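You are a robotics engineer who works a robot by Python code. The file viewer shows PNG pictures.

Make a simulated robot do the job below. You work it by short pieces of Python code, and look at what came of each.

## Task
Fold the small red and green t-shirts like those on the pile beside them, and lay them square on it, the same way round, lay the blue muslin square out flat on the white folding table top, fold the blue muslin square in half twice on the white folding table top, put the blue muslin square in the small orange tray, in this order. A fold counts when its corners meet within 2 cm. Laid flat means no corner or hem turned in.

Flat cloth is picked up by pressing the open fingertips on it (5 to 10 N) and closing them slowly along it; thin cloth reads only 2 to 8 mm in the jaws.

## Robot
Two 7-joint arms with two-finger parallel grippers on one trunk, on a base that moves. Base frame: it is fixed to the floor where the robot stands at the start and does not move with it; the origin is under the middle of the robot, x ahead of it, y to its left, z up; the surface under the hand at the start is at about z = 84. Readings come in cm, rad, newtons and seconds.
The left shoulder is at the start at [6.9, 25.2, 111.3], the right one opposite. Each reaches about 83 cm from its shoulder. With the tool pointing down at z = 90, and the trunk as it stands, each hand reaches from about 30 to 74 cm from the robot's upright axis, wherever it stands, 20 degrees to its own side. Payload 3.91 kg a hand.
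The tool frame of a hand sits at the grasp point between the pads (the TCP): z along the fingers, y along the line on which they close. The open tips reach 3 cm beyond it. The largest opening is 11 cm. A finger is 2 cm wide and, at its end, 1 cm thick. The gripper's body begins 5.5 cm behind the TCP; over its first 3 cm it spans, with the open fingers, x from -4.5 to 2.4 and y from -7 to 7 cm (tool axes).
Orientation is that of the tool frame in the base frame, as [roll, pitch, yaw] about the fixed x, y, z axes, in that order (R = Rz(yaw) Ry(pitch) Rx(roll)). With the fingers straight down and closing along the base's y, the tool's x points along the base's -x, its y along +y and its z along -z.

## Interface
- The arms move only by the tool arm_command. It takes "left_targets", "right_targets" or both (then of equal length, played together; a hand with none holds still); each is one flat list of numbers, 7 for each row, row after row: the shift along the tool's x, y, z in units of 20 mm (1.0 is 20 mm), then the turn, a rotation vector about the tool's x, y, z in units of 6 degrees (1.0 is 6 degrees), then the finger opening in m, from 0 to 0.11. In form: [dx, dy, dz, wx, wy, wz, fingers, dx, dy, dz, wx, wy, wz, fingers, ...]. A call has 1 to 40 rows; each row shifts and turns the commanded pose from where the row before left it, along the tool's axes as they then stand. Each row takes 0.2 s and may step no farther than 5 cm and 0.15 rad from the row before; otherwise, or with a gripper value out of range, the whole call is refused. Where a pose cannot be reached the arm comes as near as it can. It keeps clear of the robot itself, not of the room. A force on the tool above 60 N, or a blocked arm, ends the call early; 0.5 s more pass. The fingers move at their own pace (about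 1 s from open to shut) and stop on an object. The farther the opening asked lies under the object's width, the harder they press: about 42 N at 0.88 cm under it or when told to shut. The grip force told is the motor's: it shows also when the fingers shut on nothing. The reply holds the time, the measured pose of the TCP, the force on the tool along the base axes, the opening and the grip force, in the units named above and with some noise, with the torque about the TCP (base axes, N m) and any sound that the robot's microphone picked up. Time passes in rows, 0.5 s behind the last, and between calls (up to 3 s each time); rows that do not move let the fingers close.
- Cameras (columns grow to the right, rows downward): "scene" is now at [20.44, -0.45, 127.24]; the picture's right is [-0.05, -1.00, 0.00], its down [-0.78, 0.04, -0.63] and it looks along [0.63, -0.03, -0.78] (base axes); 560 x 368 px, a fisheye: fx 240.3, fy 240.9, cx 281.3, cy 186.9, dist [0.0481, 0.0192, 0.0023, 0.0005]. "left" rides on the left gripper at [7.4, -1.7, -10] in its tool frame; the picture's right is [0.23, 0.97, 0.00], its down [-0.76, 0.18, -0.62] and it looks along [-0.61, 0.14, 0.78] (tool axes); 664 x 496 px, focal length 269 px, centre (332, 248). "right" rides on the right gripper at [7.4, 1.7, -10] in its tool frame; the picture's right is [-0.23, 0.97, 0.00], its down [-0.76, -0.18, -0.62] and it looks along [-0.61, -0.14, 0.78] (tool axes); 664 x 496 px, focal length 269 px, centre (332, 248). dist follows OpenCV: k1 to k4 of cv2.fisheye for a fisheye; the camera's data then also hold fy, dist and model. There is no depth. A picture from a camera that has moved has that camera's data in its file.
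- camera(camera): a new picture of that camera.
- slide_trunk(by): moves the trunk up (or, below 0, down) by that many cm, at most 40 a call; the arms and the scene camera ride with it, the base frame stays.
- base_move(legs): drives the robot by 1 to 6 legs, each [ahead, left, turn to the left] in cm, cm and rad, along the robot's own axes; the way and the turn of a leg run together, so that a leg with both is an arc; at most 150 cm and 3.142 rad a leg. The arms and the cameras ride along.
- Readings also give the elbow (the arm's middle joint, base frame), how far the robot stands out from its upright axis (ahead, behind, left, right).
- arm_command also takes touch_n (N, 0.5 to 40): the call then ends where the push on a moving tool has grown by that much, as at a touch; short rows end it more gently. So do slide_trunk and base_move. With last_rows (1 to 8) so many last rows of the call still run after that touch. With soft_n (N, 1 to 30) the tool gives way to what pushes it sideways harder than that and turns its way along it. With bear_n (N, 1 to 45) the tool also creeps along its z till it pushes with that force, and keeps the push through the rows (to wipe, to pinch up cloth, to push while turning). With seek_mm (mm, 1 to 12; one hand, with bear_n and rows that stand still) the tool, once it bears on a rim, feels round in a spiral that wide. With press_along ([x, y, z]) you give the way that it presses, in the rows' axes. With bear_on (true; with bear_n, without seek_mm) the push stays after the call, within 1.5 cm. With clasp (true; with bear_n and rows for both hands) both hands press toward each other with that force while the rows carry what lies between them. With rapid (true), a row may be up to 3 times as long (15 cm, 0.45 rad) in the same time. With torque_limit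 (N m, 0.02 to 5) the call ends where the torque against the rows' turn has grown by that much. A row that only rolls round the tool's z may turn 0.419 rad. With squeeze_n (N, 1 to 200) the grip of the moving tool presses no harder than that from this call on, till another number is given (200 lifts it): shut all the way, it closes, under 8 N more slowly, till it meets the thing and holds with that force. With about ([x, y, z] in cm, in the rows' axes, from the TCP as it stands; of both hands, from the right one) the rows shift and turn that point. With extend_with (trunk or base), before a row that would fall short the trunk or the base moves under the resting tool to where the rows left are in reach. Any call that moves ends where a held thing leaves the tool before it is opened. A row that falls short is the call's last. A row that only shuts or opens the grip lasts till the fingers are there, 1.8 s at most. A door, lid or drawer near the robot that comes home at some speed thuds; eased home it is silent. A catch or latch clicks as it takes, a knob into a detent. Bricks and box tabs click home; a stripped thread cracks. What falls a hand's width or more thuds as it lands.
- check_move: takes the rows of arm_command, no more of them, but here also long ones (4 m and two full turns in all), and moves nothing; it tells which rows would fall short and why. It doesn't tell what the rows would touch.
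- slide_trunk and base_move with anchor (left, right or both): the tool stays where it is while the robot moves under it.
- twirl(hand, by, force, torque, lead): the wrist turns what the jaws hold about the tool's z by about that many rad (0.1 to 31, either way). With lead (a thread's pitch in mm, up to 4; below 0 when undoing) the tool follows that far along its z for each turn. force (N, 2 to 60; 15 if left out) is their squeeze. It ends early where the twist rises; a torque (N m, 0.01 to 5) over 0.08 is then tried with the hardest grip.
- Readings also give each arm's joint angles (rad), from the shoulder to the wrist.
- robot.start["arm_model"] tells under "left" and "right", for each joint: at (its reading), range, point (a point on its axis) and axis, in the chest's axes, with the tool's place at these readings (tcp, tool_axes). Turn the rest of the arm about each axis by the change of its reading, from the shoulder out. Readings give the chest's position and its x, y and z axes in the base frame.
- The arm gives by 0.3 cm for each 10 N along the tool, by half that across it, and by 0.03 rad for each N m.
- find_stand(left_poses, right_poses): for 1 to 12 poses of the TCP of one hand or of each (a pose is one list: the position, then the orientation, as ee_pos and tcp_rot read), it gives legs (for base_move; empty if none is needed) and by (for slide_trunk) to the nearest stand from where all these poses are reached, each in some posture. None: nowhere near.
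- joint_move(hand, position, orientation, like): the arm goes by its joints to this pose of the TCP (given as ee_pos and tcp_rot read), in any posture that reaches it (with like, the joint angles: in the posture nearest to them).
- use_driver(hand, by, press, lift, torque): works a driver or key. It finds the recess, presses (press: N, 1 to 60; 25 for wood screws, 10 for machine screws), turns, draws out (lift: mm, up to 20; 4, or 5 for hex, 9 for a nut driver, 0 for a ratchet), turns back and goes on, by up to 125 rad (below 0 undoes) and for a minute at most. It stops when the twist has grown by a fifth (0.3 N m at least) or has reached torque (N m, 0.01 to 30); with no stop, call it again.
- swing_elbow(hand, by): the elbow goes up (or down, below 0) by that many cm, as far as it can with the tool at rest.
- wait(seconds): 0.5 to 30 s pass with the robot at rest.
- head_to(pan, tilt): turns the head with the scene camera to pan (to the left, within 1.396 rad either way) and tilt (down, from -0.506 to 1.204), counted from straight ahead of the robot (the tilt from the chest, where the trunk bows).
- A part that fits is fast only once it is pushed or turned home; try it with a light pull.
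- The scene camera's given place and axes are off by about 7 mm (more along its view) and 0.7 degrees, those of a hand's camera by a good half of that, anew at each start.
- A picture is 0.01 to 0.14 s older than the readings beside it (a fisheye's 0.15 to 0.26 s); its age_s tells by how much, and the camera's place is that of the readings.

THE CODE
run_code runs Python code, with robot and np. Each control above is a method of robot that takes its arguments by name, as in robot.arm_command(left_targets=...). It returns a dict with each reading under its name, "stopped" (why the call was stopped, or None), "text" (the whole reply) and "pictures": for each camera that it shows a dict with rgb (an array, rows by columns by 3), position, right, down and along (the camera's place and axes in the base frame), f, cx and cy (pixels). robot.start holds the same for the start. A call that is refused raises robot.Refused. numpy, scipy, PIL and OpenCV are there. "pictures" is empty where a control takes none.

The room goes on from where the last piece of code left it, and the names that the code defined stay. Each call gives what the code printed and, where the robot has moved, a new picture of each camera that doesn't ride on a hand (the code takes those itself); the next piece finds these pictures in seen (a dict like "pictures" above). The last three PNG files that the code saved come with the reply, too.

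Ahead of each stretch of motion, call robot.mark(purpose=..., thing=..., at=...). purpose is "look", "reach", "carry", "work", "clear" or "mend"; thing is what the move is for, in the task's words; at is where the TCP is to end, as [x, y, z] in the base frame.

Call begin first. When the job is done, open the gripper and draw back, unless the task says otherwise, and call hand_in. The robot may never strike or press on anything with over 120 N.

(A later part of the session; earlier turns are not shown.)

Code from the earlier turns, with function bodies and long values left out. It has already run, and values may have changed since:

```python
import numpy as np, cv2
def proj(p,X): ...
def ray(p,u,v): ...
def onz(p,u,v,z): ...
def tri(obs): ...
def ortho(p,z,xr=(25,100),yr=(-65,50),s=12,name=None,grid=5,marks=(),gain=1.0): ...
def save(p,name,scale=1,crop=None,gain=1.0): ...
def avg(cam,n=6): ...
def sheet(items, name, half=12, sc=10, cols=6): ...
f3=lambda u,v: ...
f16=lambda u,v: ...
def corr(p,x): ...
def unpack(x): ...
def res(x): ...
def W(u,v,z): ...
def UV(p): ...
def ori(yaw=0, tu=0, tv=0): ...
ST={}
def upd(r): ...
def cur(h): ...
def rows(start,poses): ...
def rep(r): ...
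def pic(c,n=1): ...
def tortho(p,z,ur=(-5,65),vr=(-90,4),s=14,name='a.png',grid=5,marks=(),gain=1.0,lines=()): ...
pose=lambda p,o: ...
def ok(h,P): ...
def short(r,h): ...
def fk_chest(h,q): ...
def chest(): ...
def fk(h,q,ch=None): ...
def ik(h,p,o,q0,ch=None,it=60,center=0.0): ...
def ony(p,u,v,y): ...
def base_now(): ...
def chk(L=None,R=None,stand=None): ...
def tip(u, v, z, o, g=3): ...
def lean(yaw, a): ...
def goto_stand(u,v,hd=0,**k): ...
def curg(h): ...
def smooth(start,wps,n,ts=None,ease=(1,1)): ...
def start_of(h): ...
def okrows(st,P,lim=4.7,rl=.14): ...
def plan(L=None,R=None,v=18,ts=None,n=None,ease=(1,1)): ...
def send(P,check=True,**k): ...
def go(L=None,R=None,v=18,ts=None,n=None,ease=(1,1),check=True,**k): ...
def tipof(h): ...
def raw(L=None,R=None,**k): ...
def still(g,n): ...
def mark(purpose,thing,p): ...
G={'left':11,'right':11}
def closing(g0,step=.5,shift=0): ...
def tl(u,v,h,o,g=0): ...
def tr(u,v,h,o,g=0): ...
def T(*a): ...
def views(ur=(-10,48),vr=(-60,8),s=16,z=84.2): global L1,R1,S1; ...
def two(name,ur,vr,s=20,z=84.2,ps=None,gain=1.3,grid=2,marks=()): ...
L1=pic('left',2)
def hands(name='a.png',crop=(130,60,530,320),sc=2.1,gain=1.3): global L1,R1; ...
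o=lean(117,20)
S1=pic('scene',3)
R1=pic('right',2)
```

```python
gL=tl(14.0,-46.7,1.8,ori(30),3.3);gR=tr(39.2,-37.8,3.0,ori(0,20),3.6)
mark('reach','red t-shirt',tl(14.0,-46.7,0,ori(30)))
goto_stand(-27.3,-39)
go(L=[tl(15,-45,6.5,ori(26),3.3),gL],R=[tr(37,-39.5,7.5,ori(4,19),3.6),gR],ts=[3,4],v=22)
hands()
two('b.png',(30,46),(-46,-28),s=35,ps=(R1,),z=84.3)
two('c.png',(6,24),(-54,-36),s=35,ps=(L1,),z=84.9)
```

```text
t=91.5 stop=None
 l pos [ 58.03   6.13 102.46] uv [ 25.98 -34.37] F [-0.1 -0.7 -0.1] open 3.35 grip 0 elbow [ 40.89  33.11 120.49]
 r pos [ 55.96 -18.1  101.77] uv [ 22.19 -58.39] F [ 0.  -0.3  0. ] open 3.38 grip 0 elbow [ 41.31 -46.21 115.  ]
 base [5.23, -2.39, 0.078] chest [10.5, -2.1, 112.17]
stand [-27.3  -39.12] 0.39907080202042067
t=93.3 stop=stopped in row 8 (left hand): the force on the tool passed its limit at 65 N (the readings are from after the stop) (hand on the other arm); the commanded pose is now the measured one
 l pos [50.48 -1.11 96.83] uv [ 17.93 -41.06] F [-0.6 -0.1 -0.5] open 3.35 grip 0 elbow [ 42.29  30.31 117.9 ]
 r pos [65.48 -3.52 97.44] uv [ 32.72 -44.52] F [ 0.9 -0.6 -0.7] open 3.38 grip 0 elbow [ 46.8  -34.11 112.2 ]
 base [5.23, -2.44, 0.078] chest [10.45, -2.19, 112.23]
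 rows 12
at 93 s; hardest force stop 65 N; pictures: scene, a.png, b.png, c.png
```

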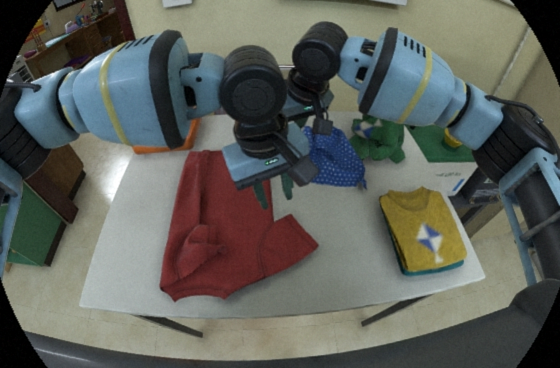

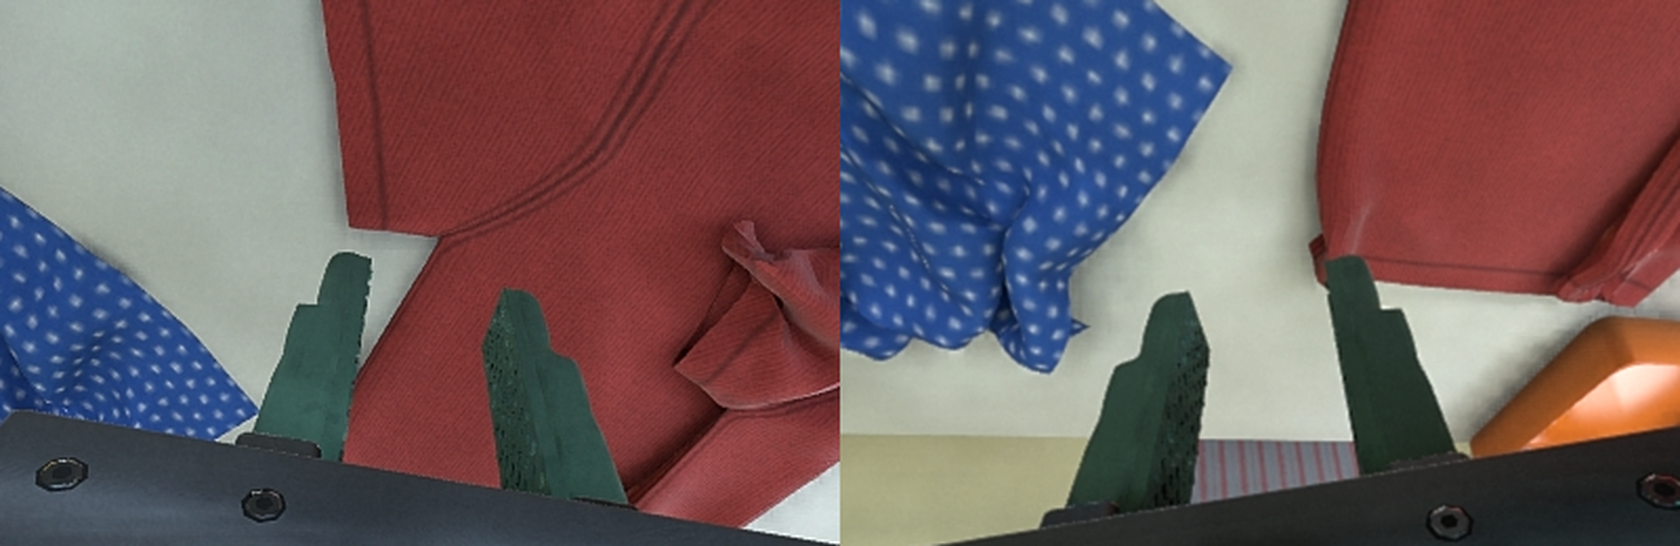

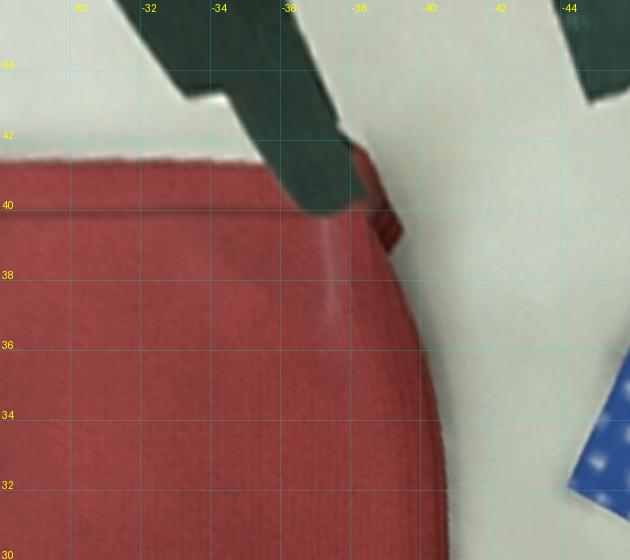

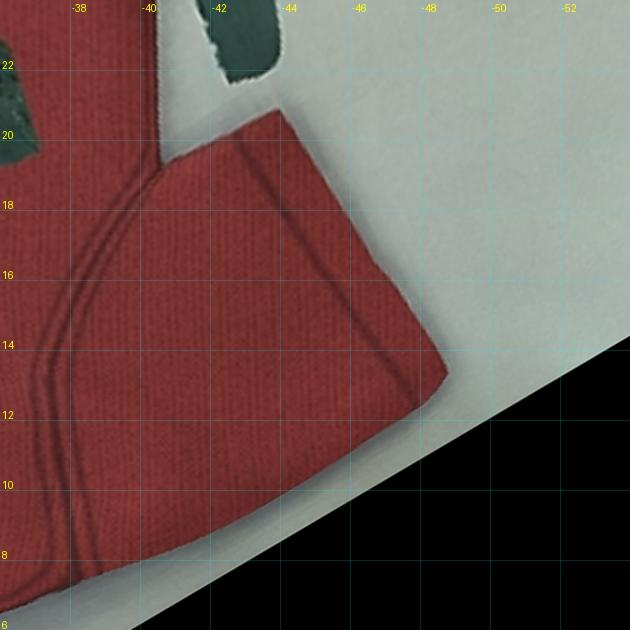

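```python
lib5=r'''
def spheres(h,p,o,g,q):
    P,Rm,pts,axs=fk(h,q);M=o.as_matrix();sy=-1 if h=='left' else 1;S=[]
    for z in(2,-.5,-3,-5):
        for s in(-1,1): S.append([0,s*(g/2+.7),z,1.3])
    for y in(-4.8,-2.4,0,2.4,4.8):
        for x in(-2,0):
            for z in(-7.8,-9.5): S.append([x,y,z,2.9])
    S+=[[0,0,-13,4.2],[0,0,-16,4.2],[8.5,2*sy,-11.2,2.9],[6.5,1.4*sy,-14,2.2]]
    S=np.array(S,float);S[:,:3]=S[:,:3]@M.T+p;S=list(S)
    wr=p-19*M[:,2];el=pts[3];sh=pts[1]
    for k in(-2,0,2): S.append(np.r_[wr+k*axs[5],4.6])
    d=el-wr;Ln=np.linalg.norm(d);d/=Ln
    for t,r in((5,4.5),(10,6.3),(13,6.6),(16,6.3),(20,5.2),(25,4.5),(Ln,6.5)): S.append(np.r_[wr+t*d,r])
    for t in(.25,.5,.75): S.append(np.r_[el+(sh-el)*t,5.5])
    return np.array(S)
def clearance(P,verbose=False):
    n=len(next(iter(P.values())));q={h:np.array(ST[h+'_joint angles']) for h in('left','right')};out=[];low=[]
    for i in range(n):
        S={}
        for h in q:
            p,o,g=P[h][i] if h in P else start_of(h)
            q[h]=ik(h,np.asarray(p),o,q[h],it=12)[0];S[h]=spheres(h,np.asarray(p),o,g,q[h])
        D=np.linalg.norm(S['left'][:,None,:3]-S['right'][None,:,:3],axis=2)-S['left'][:,None,3]-S['right'][None,:,3]
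        out.append(D.min());low.append(min((S[h][8:,2]-S[h][8:,3]).min() for h in S)-83.8)
        if verbose: print(i,round(D.min(),1),np.unravel_index(D.argmin(),D.shape))
    return np.array(out),min(low)
def go(L=None,R=None,v=18,ts=None,n=None,ease=(1,1),check=True,dry=False,margin=1.5,**k):
    P=plan(L,R,v,ts,n,ease);cl,low=clearance(P)
    print('clear min %.1f at row %d/%d, end %.1f; body over table %.1f'%(cl.min(),cl.argmin()+1,len(cl),cl[-1],low))
    if dry:
        print(' ',robot.check_move(**{h+'_targets':rows(cur(h),p)[:280] for h,p in P.items()})['text'][:260]);return cl
    if cl.min()<min(margin,cl[0]-.3) or low<1: print(cl);raise Exception('clearance')
    return send(P,check,**k)
'''
open('lib5.py','w').write(lib5); exec(lib5)
G['left']=3.35;G['right']=3.38
print(clearance({'left':[start_of('left')]},True))
print(go(L=[tl(15,-45,6.5,ori(26),3.3),gL],R=[tr(37,-39.5,7.5,ori(4,19),3.6),gR],ts=[3,4],v=22,dry=True))
for yl,al,yr,ar in[(30,0,0,10),(30,0,30,20),(30,15,30,20),(30,20,20,15),(30,20,0,12),(0,15,30,20)]:
    print(yl,al,yr,ar)
    print(go(L=[tl(14,-42,9,lean(yl,al),3.3),tl(14,-46.7,0,lean(yl,al),3.3)],R=[tr(38.5,-40,8,lean(yr,ar),3.6),tr(39.2,-37.8,0,lean(yr,ar),3.6)],ts=[3,5],v=22,dry=True))
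```

```text
0 -2.6 (np.int64(8), np.int64(30))
(array([-2.61]), np.float64(17.451776014670997))
clear min -4.4 at row 1/5, end -3.8; body over table 10.2
  every row is in reach
[-4.41 -2.69 -2.45 -3.54 -3.84]
30 0 0 10
clear min -3.6 at row 8/8, end -3.6; body over table 7.7
  every row is in reach
[-3.11 -1.82  1.45  1.9   0.74 -1.2  -2.75 -3.6 ]
30 0 30 20
clear min -2.6 at row 1/8, end -1.6; body over table 7.2
  every row is in reach
[-2.59 -1.48  0.56  2.15  2.02  1.   -0.79 -1.59]
30 15 30 20
clear min -2.5 at row 1/8, end 1.1; body over table 7.2
  every row is in reach
[-2.54 -0.86  2.01  3.68  2.73  2.19  1.69  1.13]
30 20 20 15
clear min -2.7 at row 1/8, end 0.7; body over table 7.5
  every row is in reach
[-2.69 -0.74  2.73  3.72  2.92  2.59  1.93  0.71]
30 20 0 12
clear min -3.0 at row 1/8, end -2.1; body over table 7.7
  every row is in reach
[-3.02 -0.87  3.45  3.19  2.41  1.82 -0.92 -2.11]
0 15 30 20
clear min -2.5 at row 1/8, end 3.0; body over table 7.2
  every row is in reach
[-2.51 -0.29  3.37  4.99  4.73  3.99  3.7   2.96]
at 93 s; pictures: scene
```

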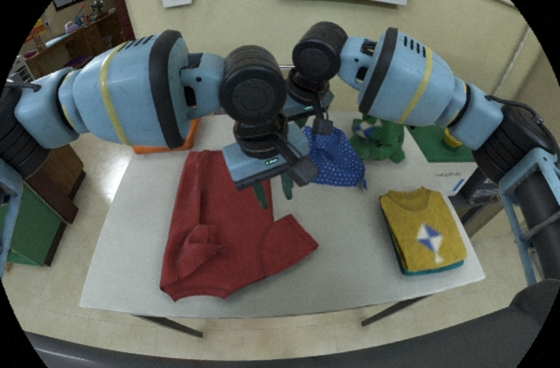

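```python
oL=lean(22,20);oR=lean(30,22)
gL=tl(13.9,-46.9,1.6,oL,3.3);gR=tr(38.9,-38.3,2.4,oR,3.8)
mark('reach','red t-shirt',tl(14.4,-46.7,0,oL))
a=dict(L=[tl(14.5,-40.5,9,lean(20,8),3.3),tl(13.3,-45,5.5,lean(22,18),3.3),gL],R=[tr(36.8,-43.5,10,lean(18,18),3.6),tr(38,-39.8,6,lean(28,21),3.8),gR],ts=[2,4,5.5],v=14)
cl=go(**a,dry=True);print(cl)
if cl[-3:].min()>1.5 and cl[0]>-2.7:
    go(**a);hands()
```

```text
clear min -2.5 at row 1/10, end 3.2; body over table 9.5
  every row is in reach
[-2.5  -1.4   0.56  2.13  3.69  3.85  3.6   3.32  3.28  3.15]
clear min -2.5 at row 1/10, end 3.2; body over table 9.5
t=95.8 stop=None
 l pos [46.06 -7.28 88.79] uv [ 13.08 -46.9 ] F [-0.2 -0.6 -0.3] open 3.35 grip 0 elbow [ 42.7   17.9  118.09]
 r pos [70.56  2.17 88.9 ] uv [ 38.19 -39.21] F [-0.5  0.3  0.1] open 3.67 grip 0 elbow [ 47.3  -26.69 108.08]
 base [5.23, -2.43, 0.078] chest [10.43, -2.19, 112.45]
 rows 10
at 96 s; pictures: scene, a.png
```

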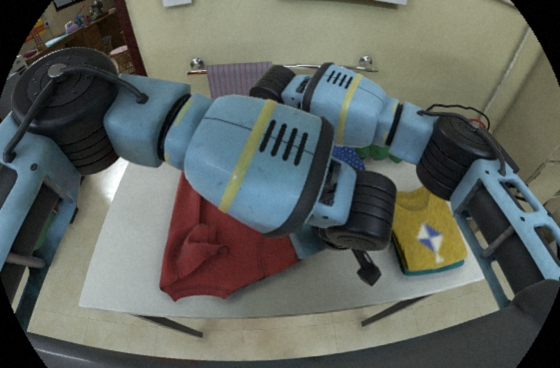

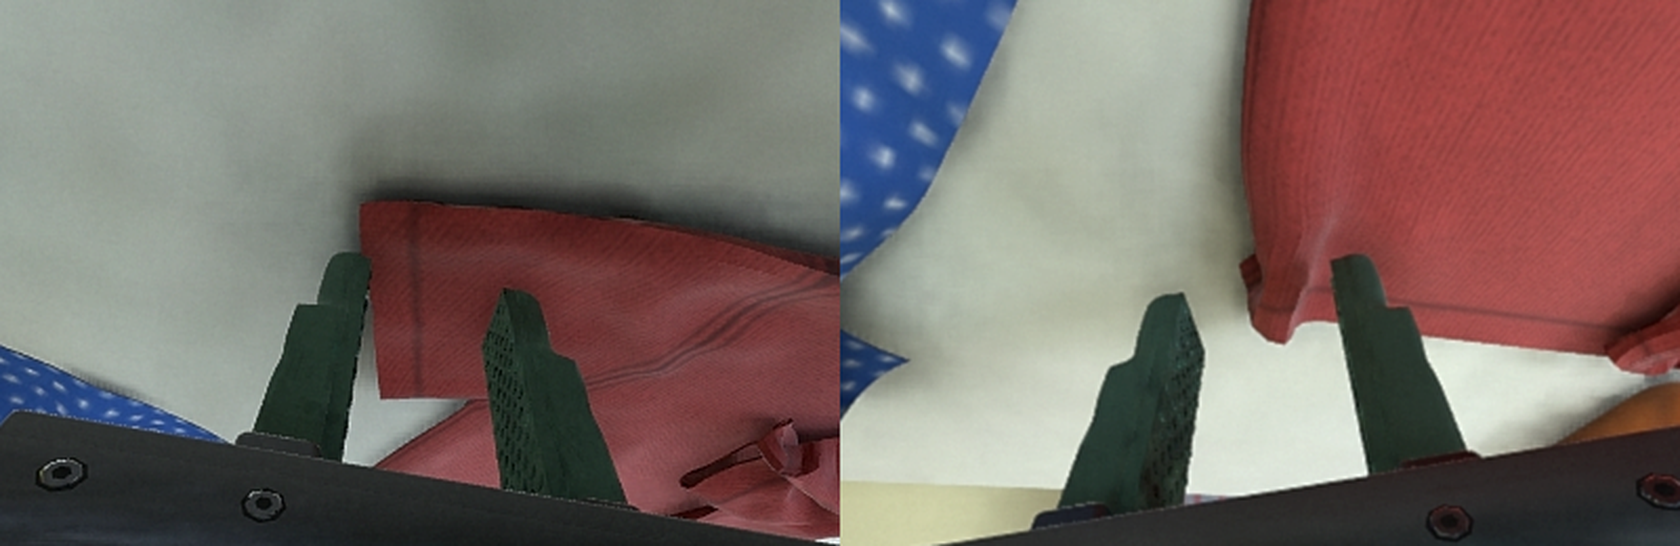

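```python
def closing_n(g0,n,shift):
    gs=list(np.linspace(g0,0.6,n)[1:])+[0];out=[];g=g0
    for g2 in gs:
        out.append([0,shift*(g-g2)/4,0,0,0,0,g2/100]);g=g2
    return out+still(0,2)
r=raw(L=still(3.35,10)+closing_n(3.35,6,.7),R=still(3.67,10)+closing_n(3.67,6,.7),bear_n=7)
hands()
```

```text
t=99.5 stop=None
 l pos [46.   -6.06 87.59] uv [ 13.11 -45.68] F [ 0.3 -2.2  6.7] open 0.28 grip 39 elbow [ 43.02  19.01 117.37]
 r pos [70.66  3.54 87.05] uv [ 38.39 -37.85] F [ 0.9 -1.6  7.1] open 0.28 grip 42 elbow [ 47.09 -25.1  106.98]
 base [5.23, -2.43, 0.078] chest [10.37, -2.2, 112.41]
 tips [ 14.09 -45.24  84.79] [ 39.38 -37.38  84.26]
at 100 s; pictures: scene, a.png
```

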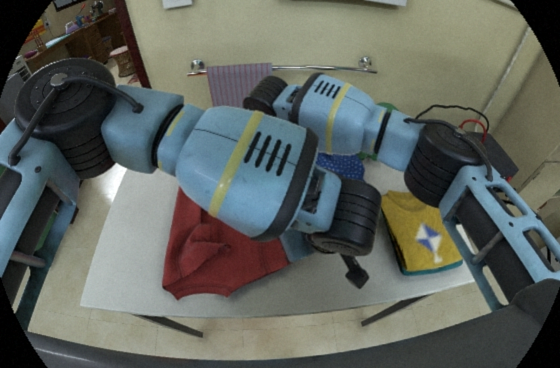

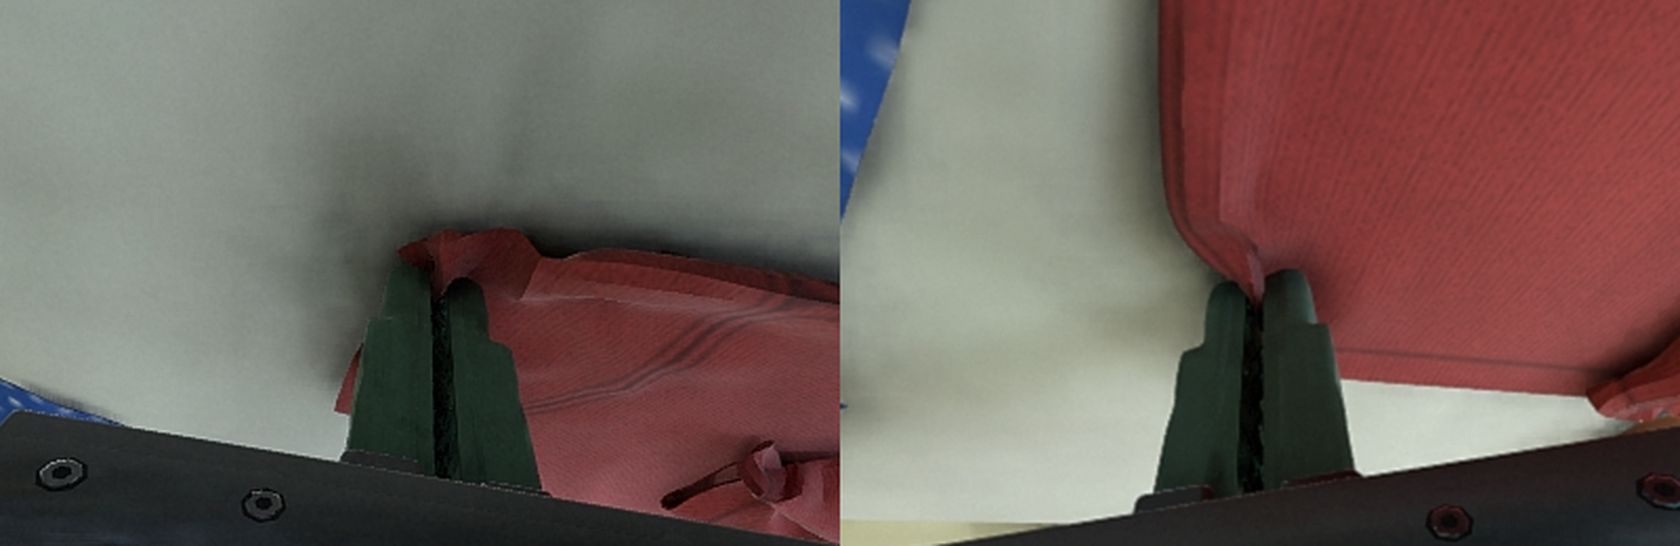

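```python
mark('work','red t-shirt',tl(14,-25.6,3,ori(-25,0,-10)))
go(L=[tl(14.1,-43.3,4.5,lean(18,17)),tl(14.1,-35,9,ori(-2,8,0)),tl(14.1,-28.5,6.5,ori(-18,3,-6)),tl(14.0,-25.6,3,ori(-25,0,-10))],
   R=[tr(39.4,-37.2,1.6,lean(27,22)),tr(39.4,-35.5,3.4,ori(15,21,5)),tr(39.4,-32.8,2.9,ori(5,21,-2)),tr(39.4,-31.4,1.6,ori(0,21,-6))],ts=[1,2.8,4.2,5.2],v=10)
views()
```

```text
clear min 1.6 at row 5/18, end 5.1; body over table 7.7
t=103.5 stop=None
 l pos [45.42 14.68 90.22] uv [ 14.   -24.95] F [ 0.2 -0.4 -0.3] open 0.25 grip 38 elbow [ 34.3   46.21 114.3 ]
 r pos [70.03 10.05 88.08] uv [ 38.22 -31.31] F [-0.2 -0.2  0. ] open 0.28 grip 42 elbow [ 44.11 -12.91 108.1 ]
 base [5.23, -2.43, 0.078] chest [10.49, -2.17, 112.25]
 rows 18
at 104 s; pictures: scene, d.png, a.png
```

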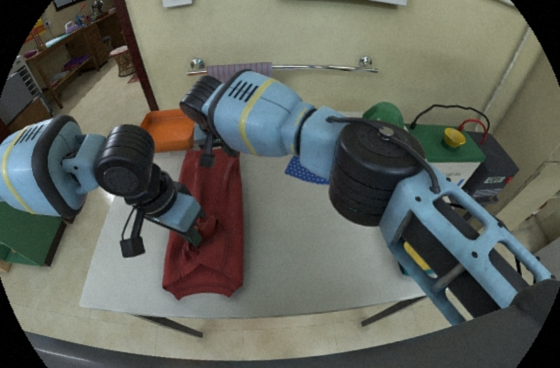

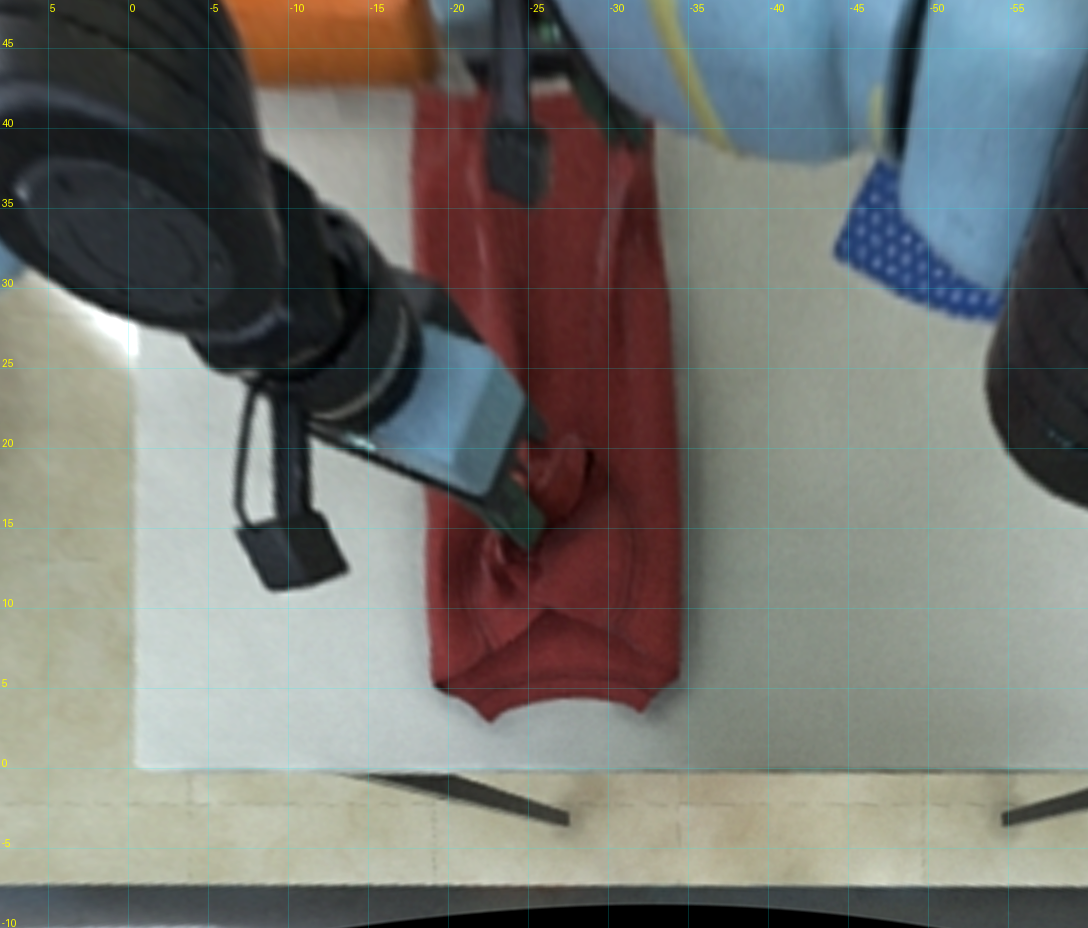

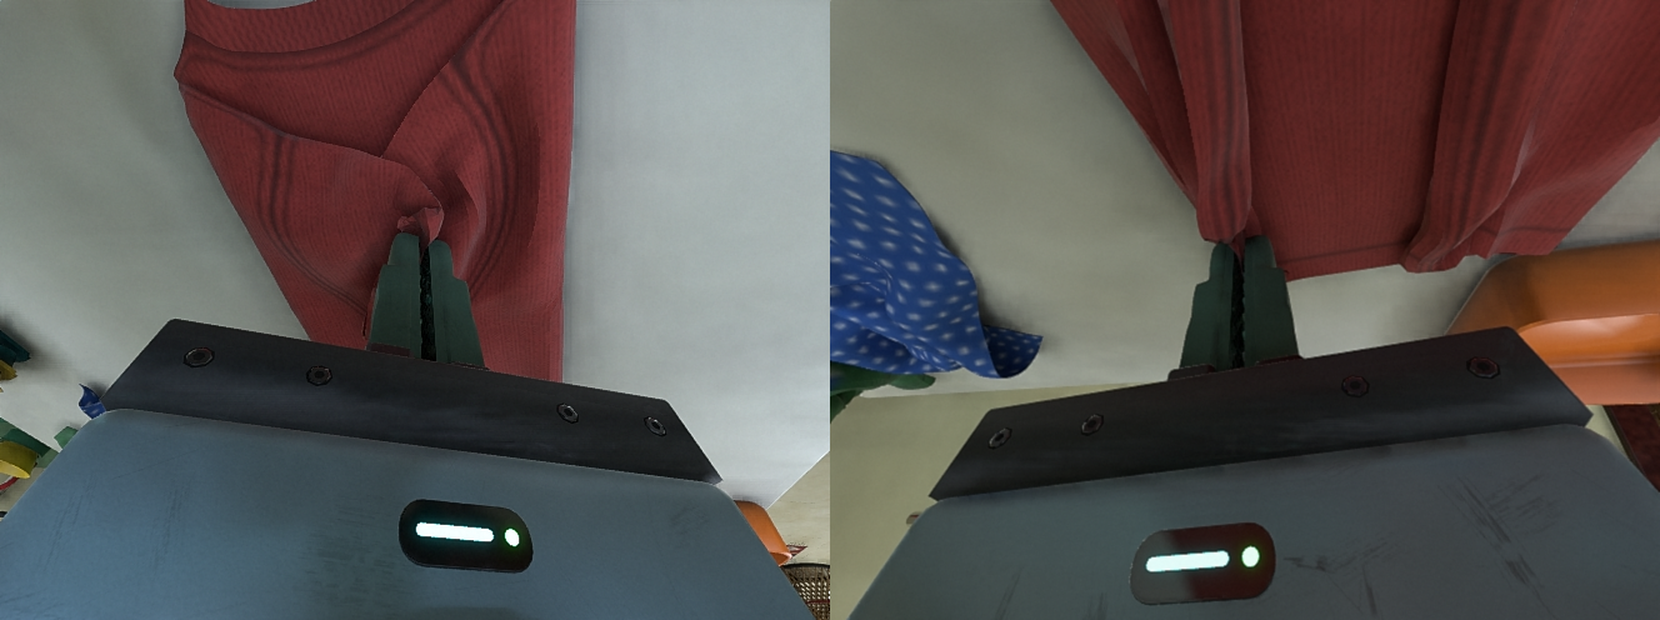

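```python
mark('clear','red t-shirt',tr(33,-44,12,ori(50,8,8)))
go(R=[tr(39.4,-30.3,1.5,ori(0,21,-6),2.6),tr(39.4,-27.8,1.8,ori(0,21,-6),3),tr(38.5,-28,6,ori(5,20,-2),3),tr(32,-44,13,ori(55,8,8),3.4)],
   L=[tl(14.5,-24.6,2.7,ori(-25,0,-10),2.6),tl(15.5,-22.6,2.8,ori(-25,0,-10),3),tl(16,-21,7,ori(-30,0,-10),3),tl(30,-22,13,ori(-75,5,-12),3.4)],ts=[1.3,2.3,3.3,7],v=20)
mark('reach','red t-shirt',tr(40,-30,0,lean(90,15)))
goto_stand(-26,-27)
views(ur=(-3,48),vr=(-50,0),s=20)
```

```text
clear min 3.9 at row 4/14, end 12.6; body over table 8.1
NOT SENT: right hand would fall short: row 2, 3, 4, 5 (row 2: the arm would meet the robot's body; short by 0.4 cm and 0.0 rad; another posture of the arm reaches the last pose; with extend_with the robot looks for a place from which the rows are in reach)
Traceback (most recent call last):
  File "code39", line 3, in <module>
    go(R=[tr(39.4,-30.3,1.5,ori(0,21,-6),2.6),tr(39.4,-27.8,1.8,ori(0,21,-6),3),tr(38.5,-28,6,ori(5,20,-2),3),tr(32,-44,13,ori(55,8,8),3.4)],
    ~~^^^^^^^^^^^^^^^^^^^^^^^^^^^^^^^^^^^^^^^^^^^^^^^^^^^^^^^^^^^^^^^^^^^^^^^^^^^^^^^^^^^^^^^^^^^^^^^^^^^^^^^^^^^^^^^^^^^^^^^^^^^^^^^^^^^^^^^
Exception: reach
at 104 s; pictures: scene
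```

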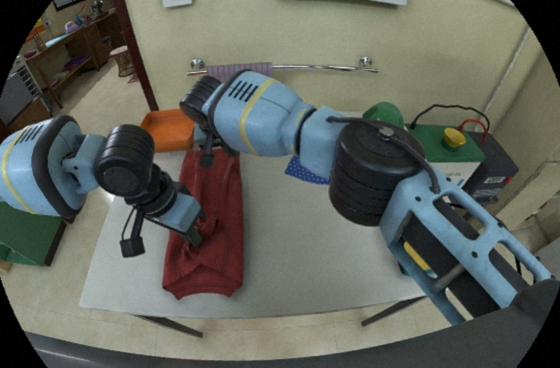

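```python
go(R=[tr(39.4,-30.3,1.5,ori(0,21,-2),2.6),tr(39.4,-27.8,1.7,ori(0,21,7),3),tr(38.5,-28,6,ori(5,20,11),3),tr(32,-44,13,ori(55,8,8),3.4)],
   L=[tl(14.5,-24.6,2.7,ori(-25,0,-10),2.6),tl(15.5,-22.6,2.8,ori(-25,0,-10),3),tl(16,-21,7,ori(-30,0,-10),3),tl(30,-22,13,ori(-75,5,-12),3.4)],ts=[1.6,2.8,3.8,7],v=20)
mark('reach','red t-shirt',tr(40,-30,0,lean(90,15)))
goto_stand(-26,-27)
views(ur=(-3,48),vr=(-50,0),s=20)
```

```text
clear min 5.1 at row 6/16, end 12.6; body over table 8.2
t=107.5 stop=None
 l pos [ 60.86  19.39 100.37] uv [ 29.74 -21.34] F [ 0.2 -0.5 -0.6] open 3.38 grip 0 elbow [ 35.98  43.78 117.01]
 r pos [64.33 -3.46 99.65] uv [ 31.58 -44.38] F [0.4 0.2 0.1] open 3.35 grip 0 elbow [ 47.12 -32.28 110.72]
 base [5.23, -2.43, 0.078] chest [10.49, -2.17, 112.3]
 rows 16
t=109.3 stop=None
 l pos [ 61.44  31.26 100.38] uv [31.16 -9.55] F [-0.1 -0.6  0. ] open 3.38 grip 0 elbow [ 36.7   55.79 116.9 ]
 r pos [64.86  8.36 99.67] uv [ 32.95 -32.63] F [ 0.2 -0.4  0. ] open 3.35 grip 0 elbow [ 47.51 -20.31 110.7 ]
 base [6.11, 9.4, 0.071] chest [10.99, 9.86, 112.27]
stand [-25.58 -27.42] -0.0019996545711559273
at 109 s; pictures: scene, d.png, a.png
```

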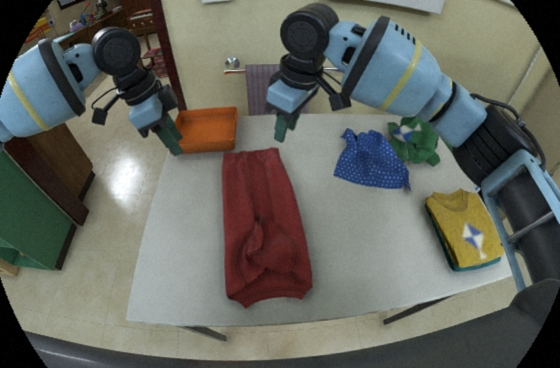

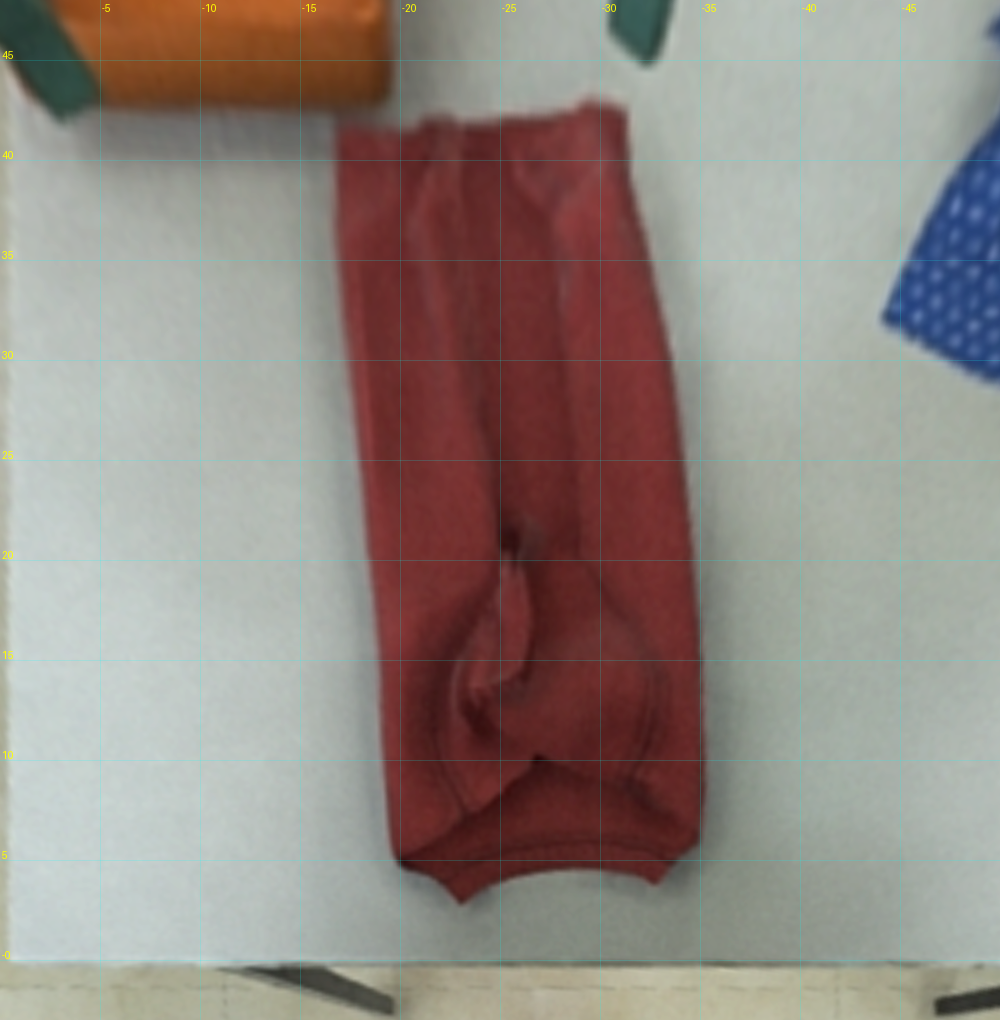

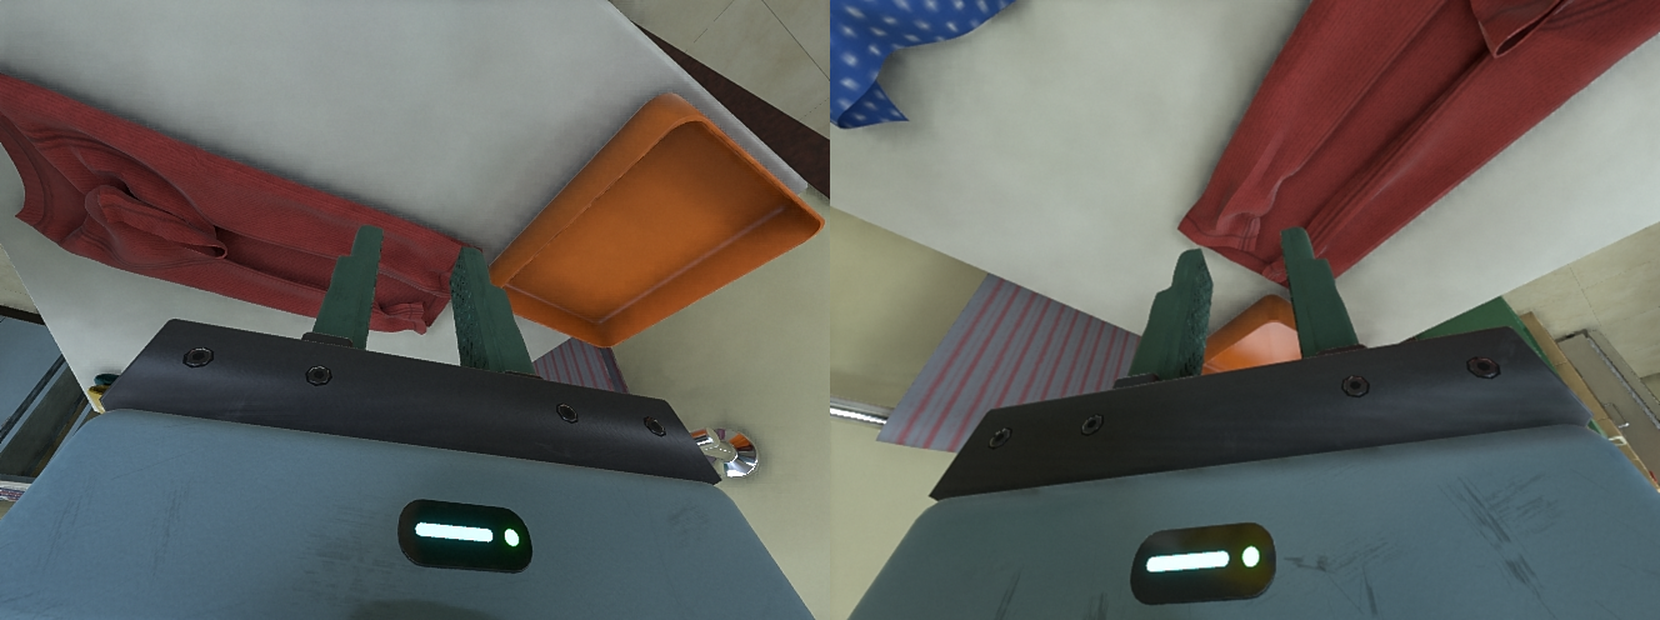

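```python
for z,nm in((88,'b.png'),):
    two(nm,(38,64),(-26,4),s=24,ps=(S1,L1),z=z)
ims=[]
two('a.png',(30,48),(-36,-12),s=24,ps=(S1,L1,R1),z=84.6)
two('c.png',(0,24),(-38,-16),s=30,ps=(S1,L1),z=85)
```

```text
at 109 s; pictures: b.png, a.png, c.png
```

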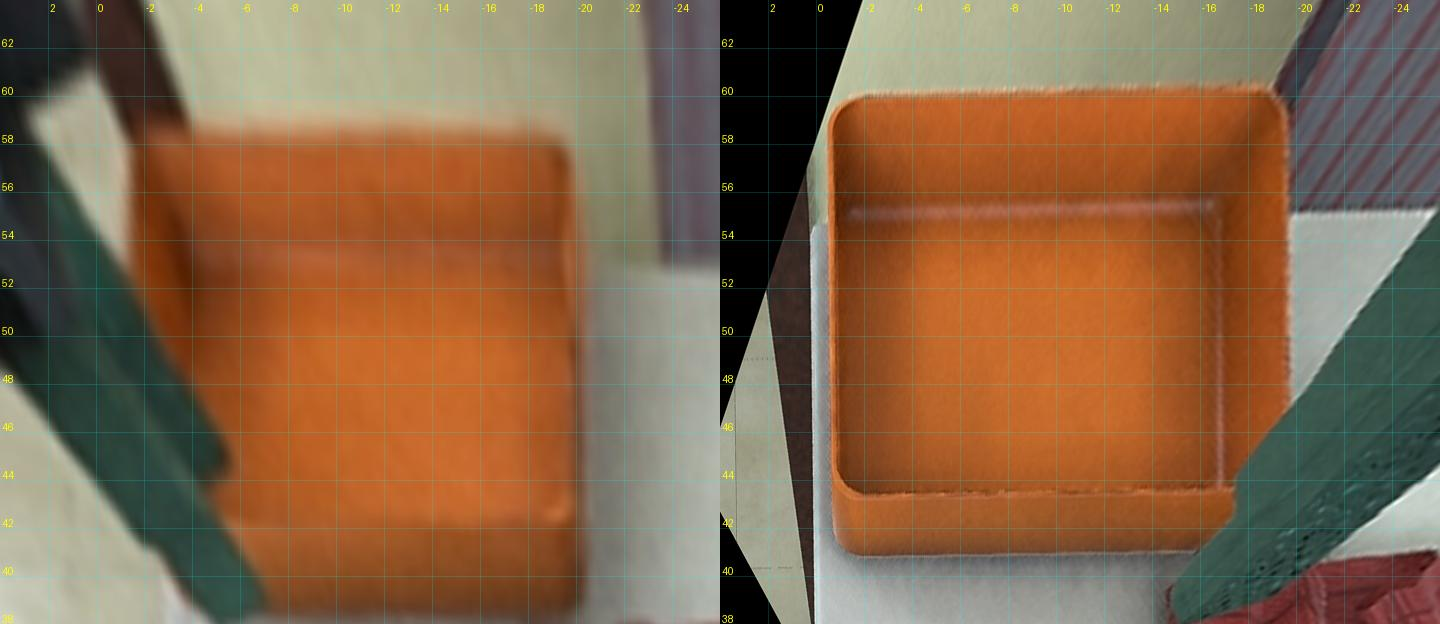

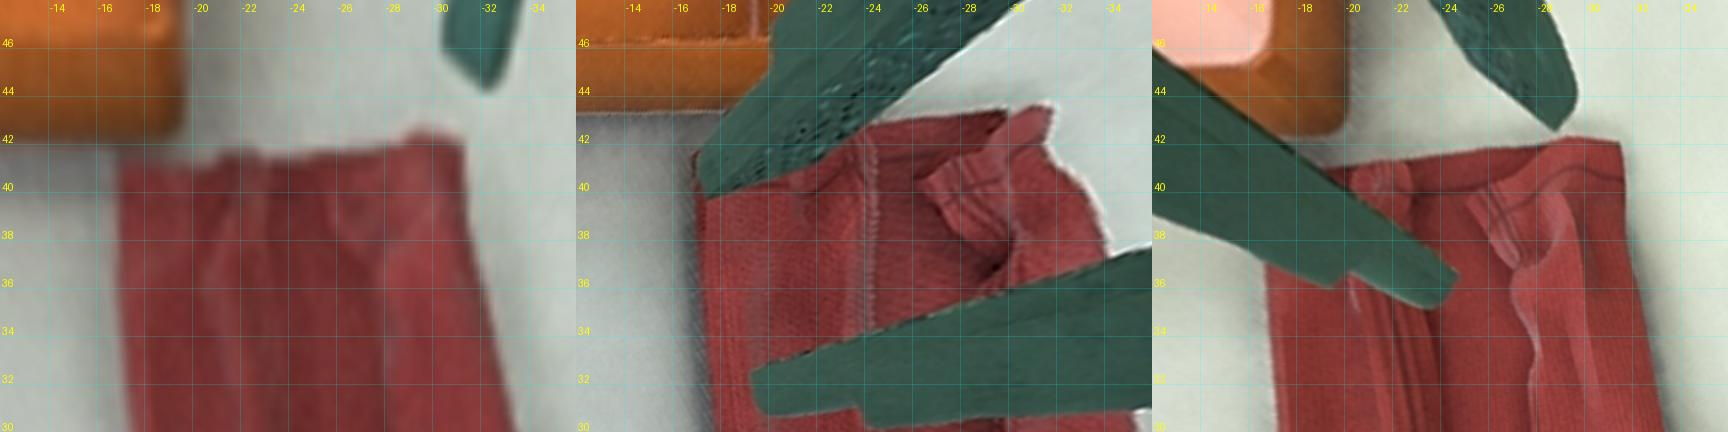

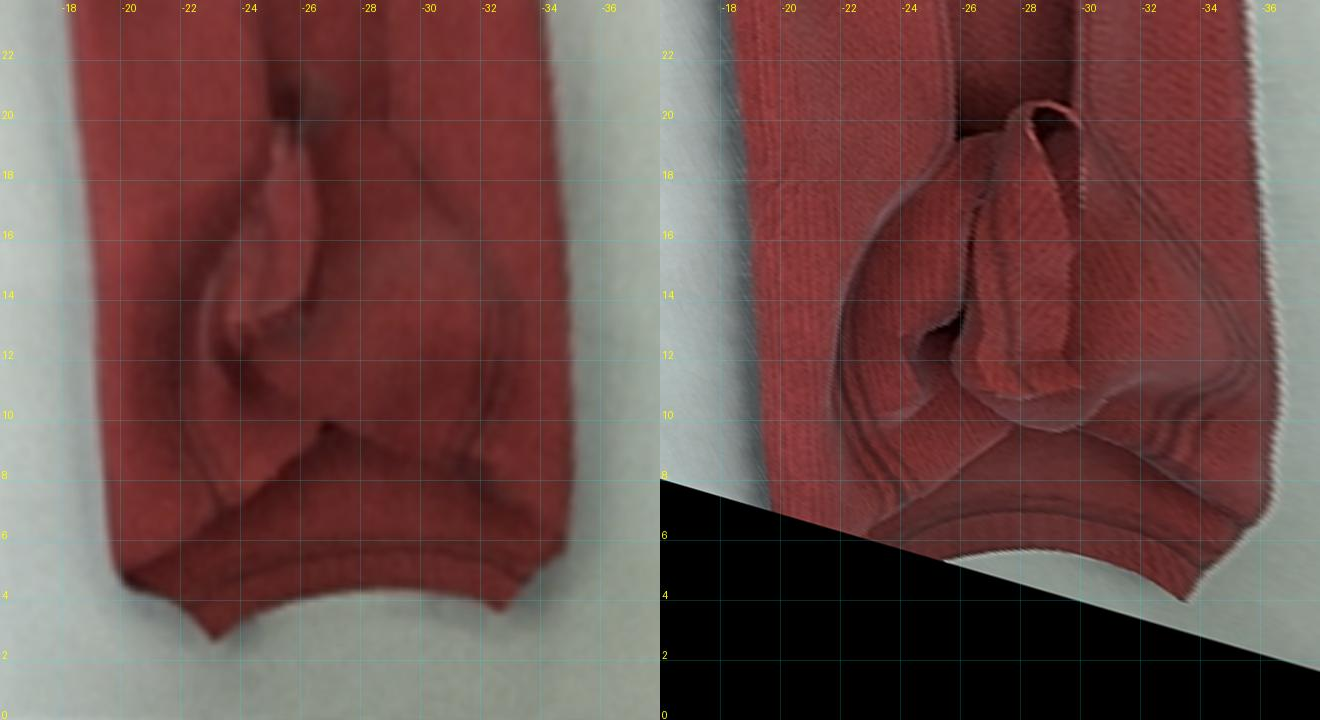

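```python
def TO(p1,a,z1,p2,b,z2): return T((p1,*proj(p1,W(*a,z1))),(p2,*proj(p2,W(*b,z2))))
def shifted(p,d): q=dict(p);q['position']=p['position']+d;return q
print('cuff bottom',TO(S1,(19.8,-25.4),85,L1,(20.4,-28.5),85))
print('cuff top',TO(S1,(13.6,-25.8),85,L1,(11.1,-30),85))
print('HSP R',TO(S1,(3.5,-32.7),85,L1,(3.9,-33.5),85))
print('cross',TO(S1,(9.9,-26.8),85,L1,(9.9,-27.7),85))
print('rim',TO(S1,(58.4,-19.4),88,L1,(60.2,-19.3),88))
save(L1,'b.png',6,crop=(0,60,220,240),gain=1.5)
```

```text
cuff bottom (array([ 20.07, -26.01,  86.26]), array([1.04, 1.04]))
cuff top (array([ 12.7 , -26.22,  87.77]), array([0.42, 0.42]))
HSP R (array([  3.79, -32.97,  85.09]), array([0.41, 0.41]))
cross (array([ 10.  , -27.01,  85.37]), array([0.3, 0.3]))
rim (array([ 59.84, -19.24,  87.67]), array([0.47, 0.47]))
at 109 s; pictures: b.png
```

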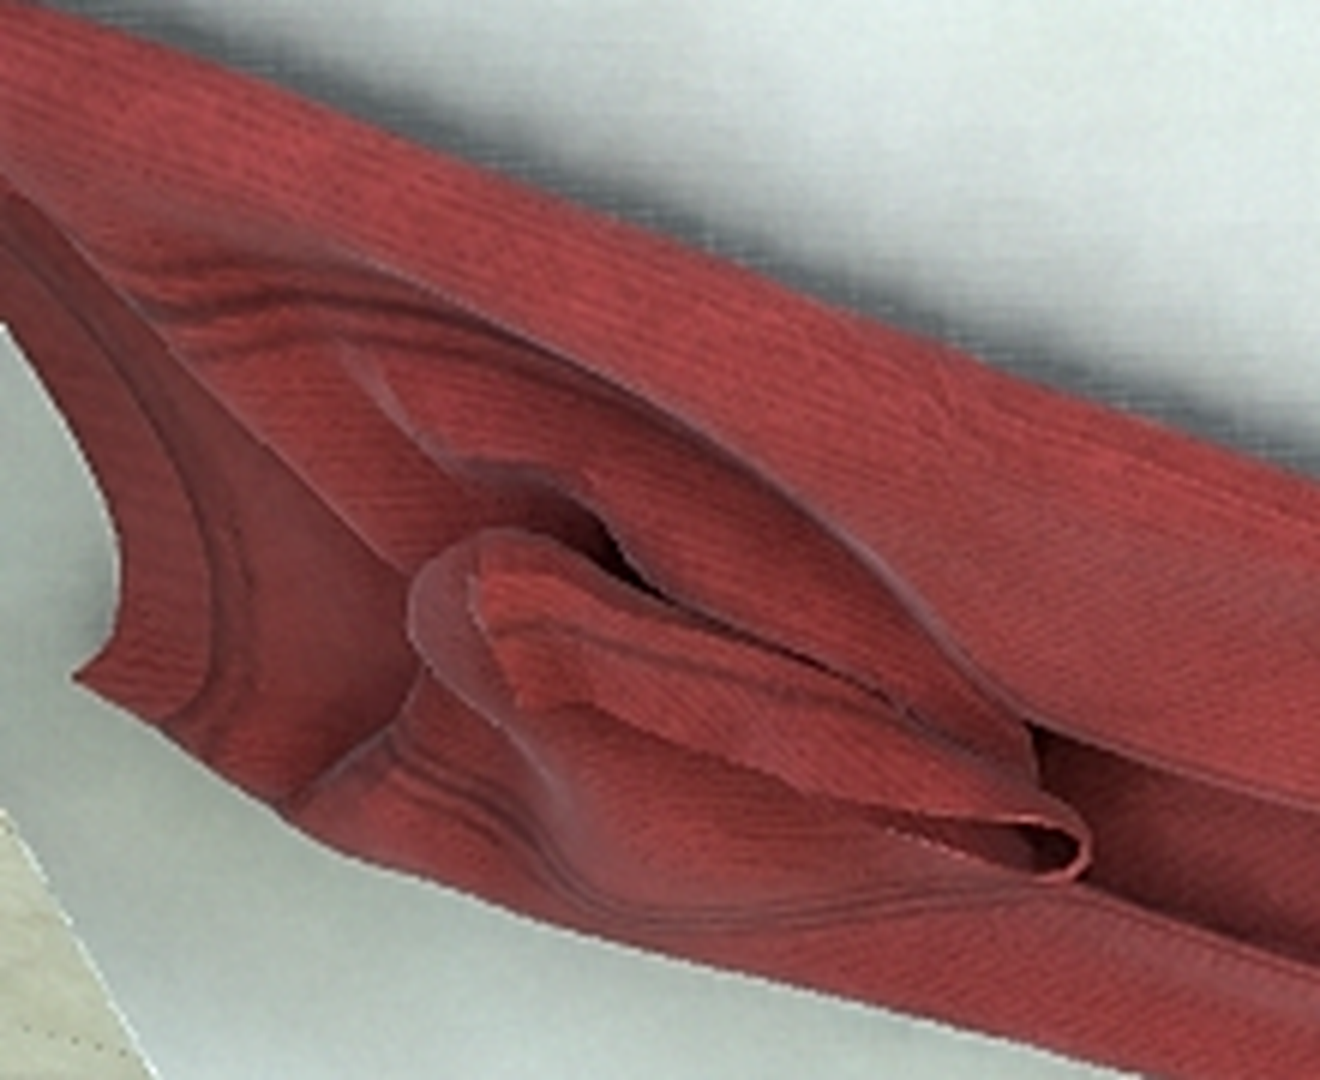

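```python
oR=lean(95,20);gR=tr(40.9,-29.6,2.2,oR,2.9)
a=dict(L=[tl(19,-22,9,ori(-90,3,-20),4),tl(16,-28.6,5.5,ori(-95,0,-25),4),tl(16,-28.2,2.7,ori(-95,0,-25),4),tl(16,-22,2.4,ori(-95,0,-25),4),tl(19,-19,6.5,ori(-92,0,-22),3.5),tl(33,-16,9,ori(-90,0,-18),2.9)],
       R=[tr(38,-34,11,lean(75,18),3),tr(40,-32.5,9,lean(88,20),2.9),tr(40.5,-31.8,8,lean(92,20),2.9),tr(40.9,-31,6,oR,2.9),tr(40.9,-30.3,4,oR,2.9),gR],ts=[3,5,6.3,10,11.5,15],v=22)
mark('work','red t-shirt',tl(16,-22,2.4,ori(-95,0,-25)))
go(**a)
views(ur=(-3,48),vr=(-50,0),s=20)
```

```text
clear min 10.7 at row 7/23, end 12.1; body over table 9.4
t=114.4 stop=None
 l pos [63.63 25.98 96.34] uv [ 32.97 -14.97] F [-0.1 -0.4 -0.5] open 3.08 grip 0 elbow [ 39.8   51.91 114.1 ]
 r pos [72.74 11.01 88.79] uv [ 41.   -30.55] F [ 0.  -0.3  0. ] open 3.05 grip 0 elbow [ 47.32 -11.4  106.2 ]
 base [6.11, 9.45, 0.071] chest [10.96, 10.01, 112.35]
 rows 23
at 114 s; pictures: scene, d.png, a.png
```

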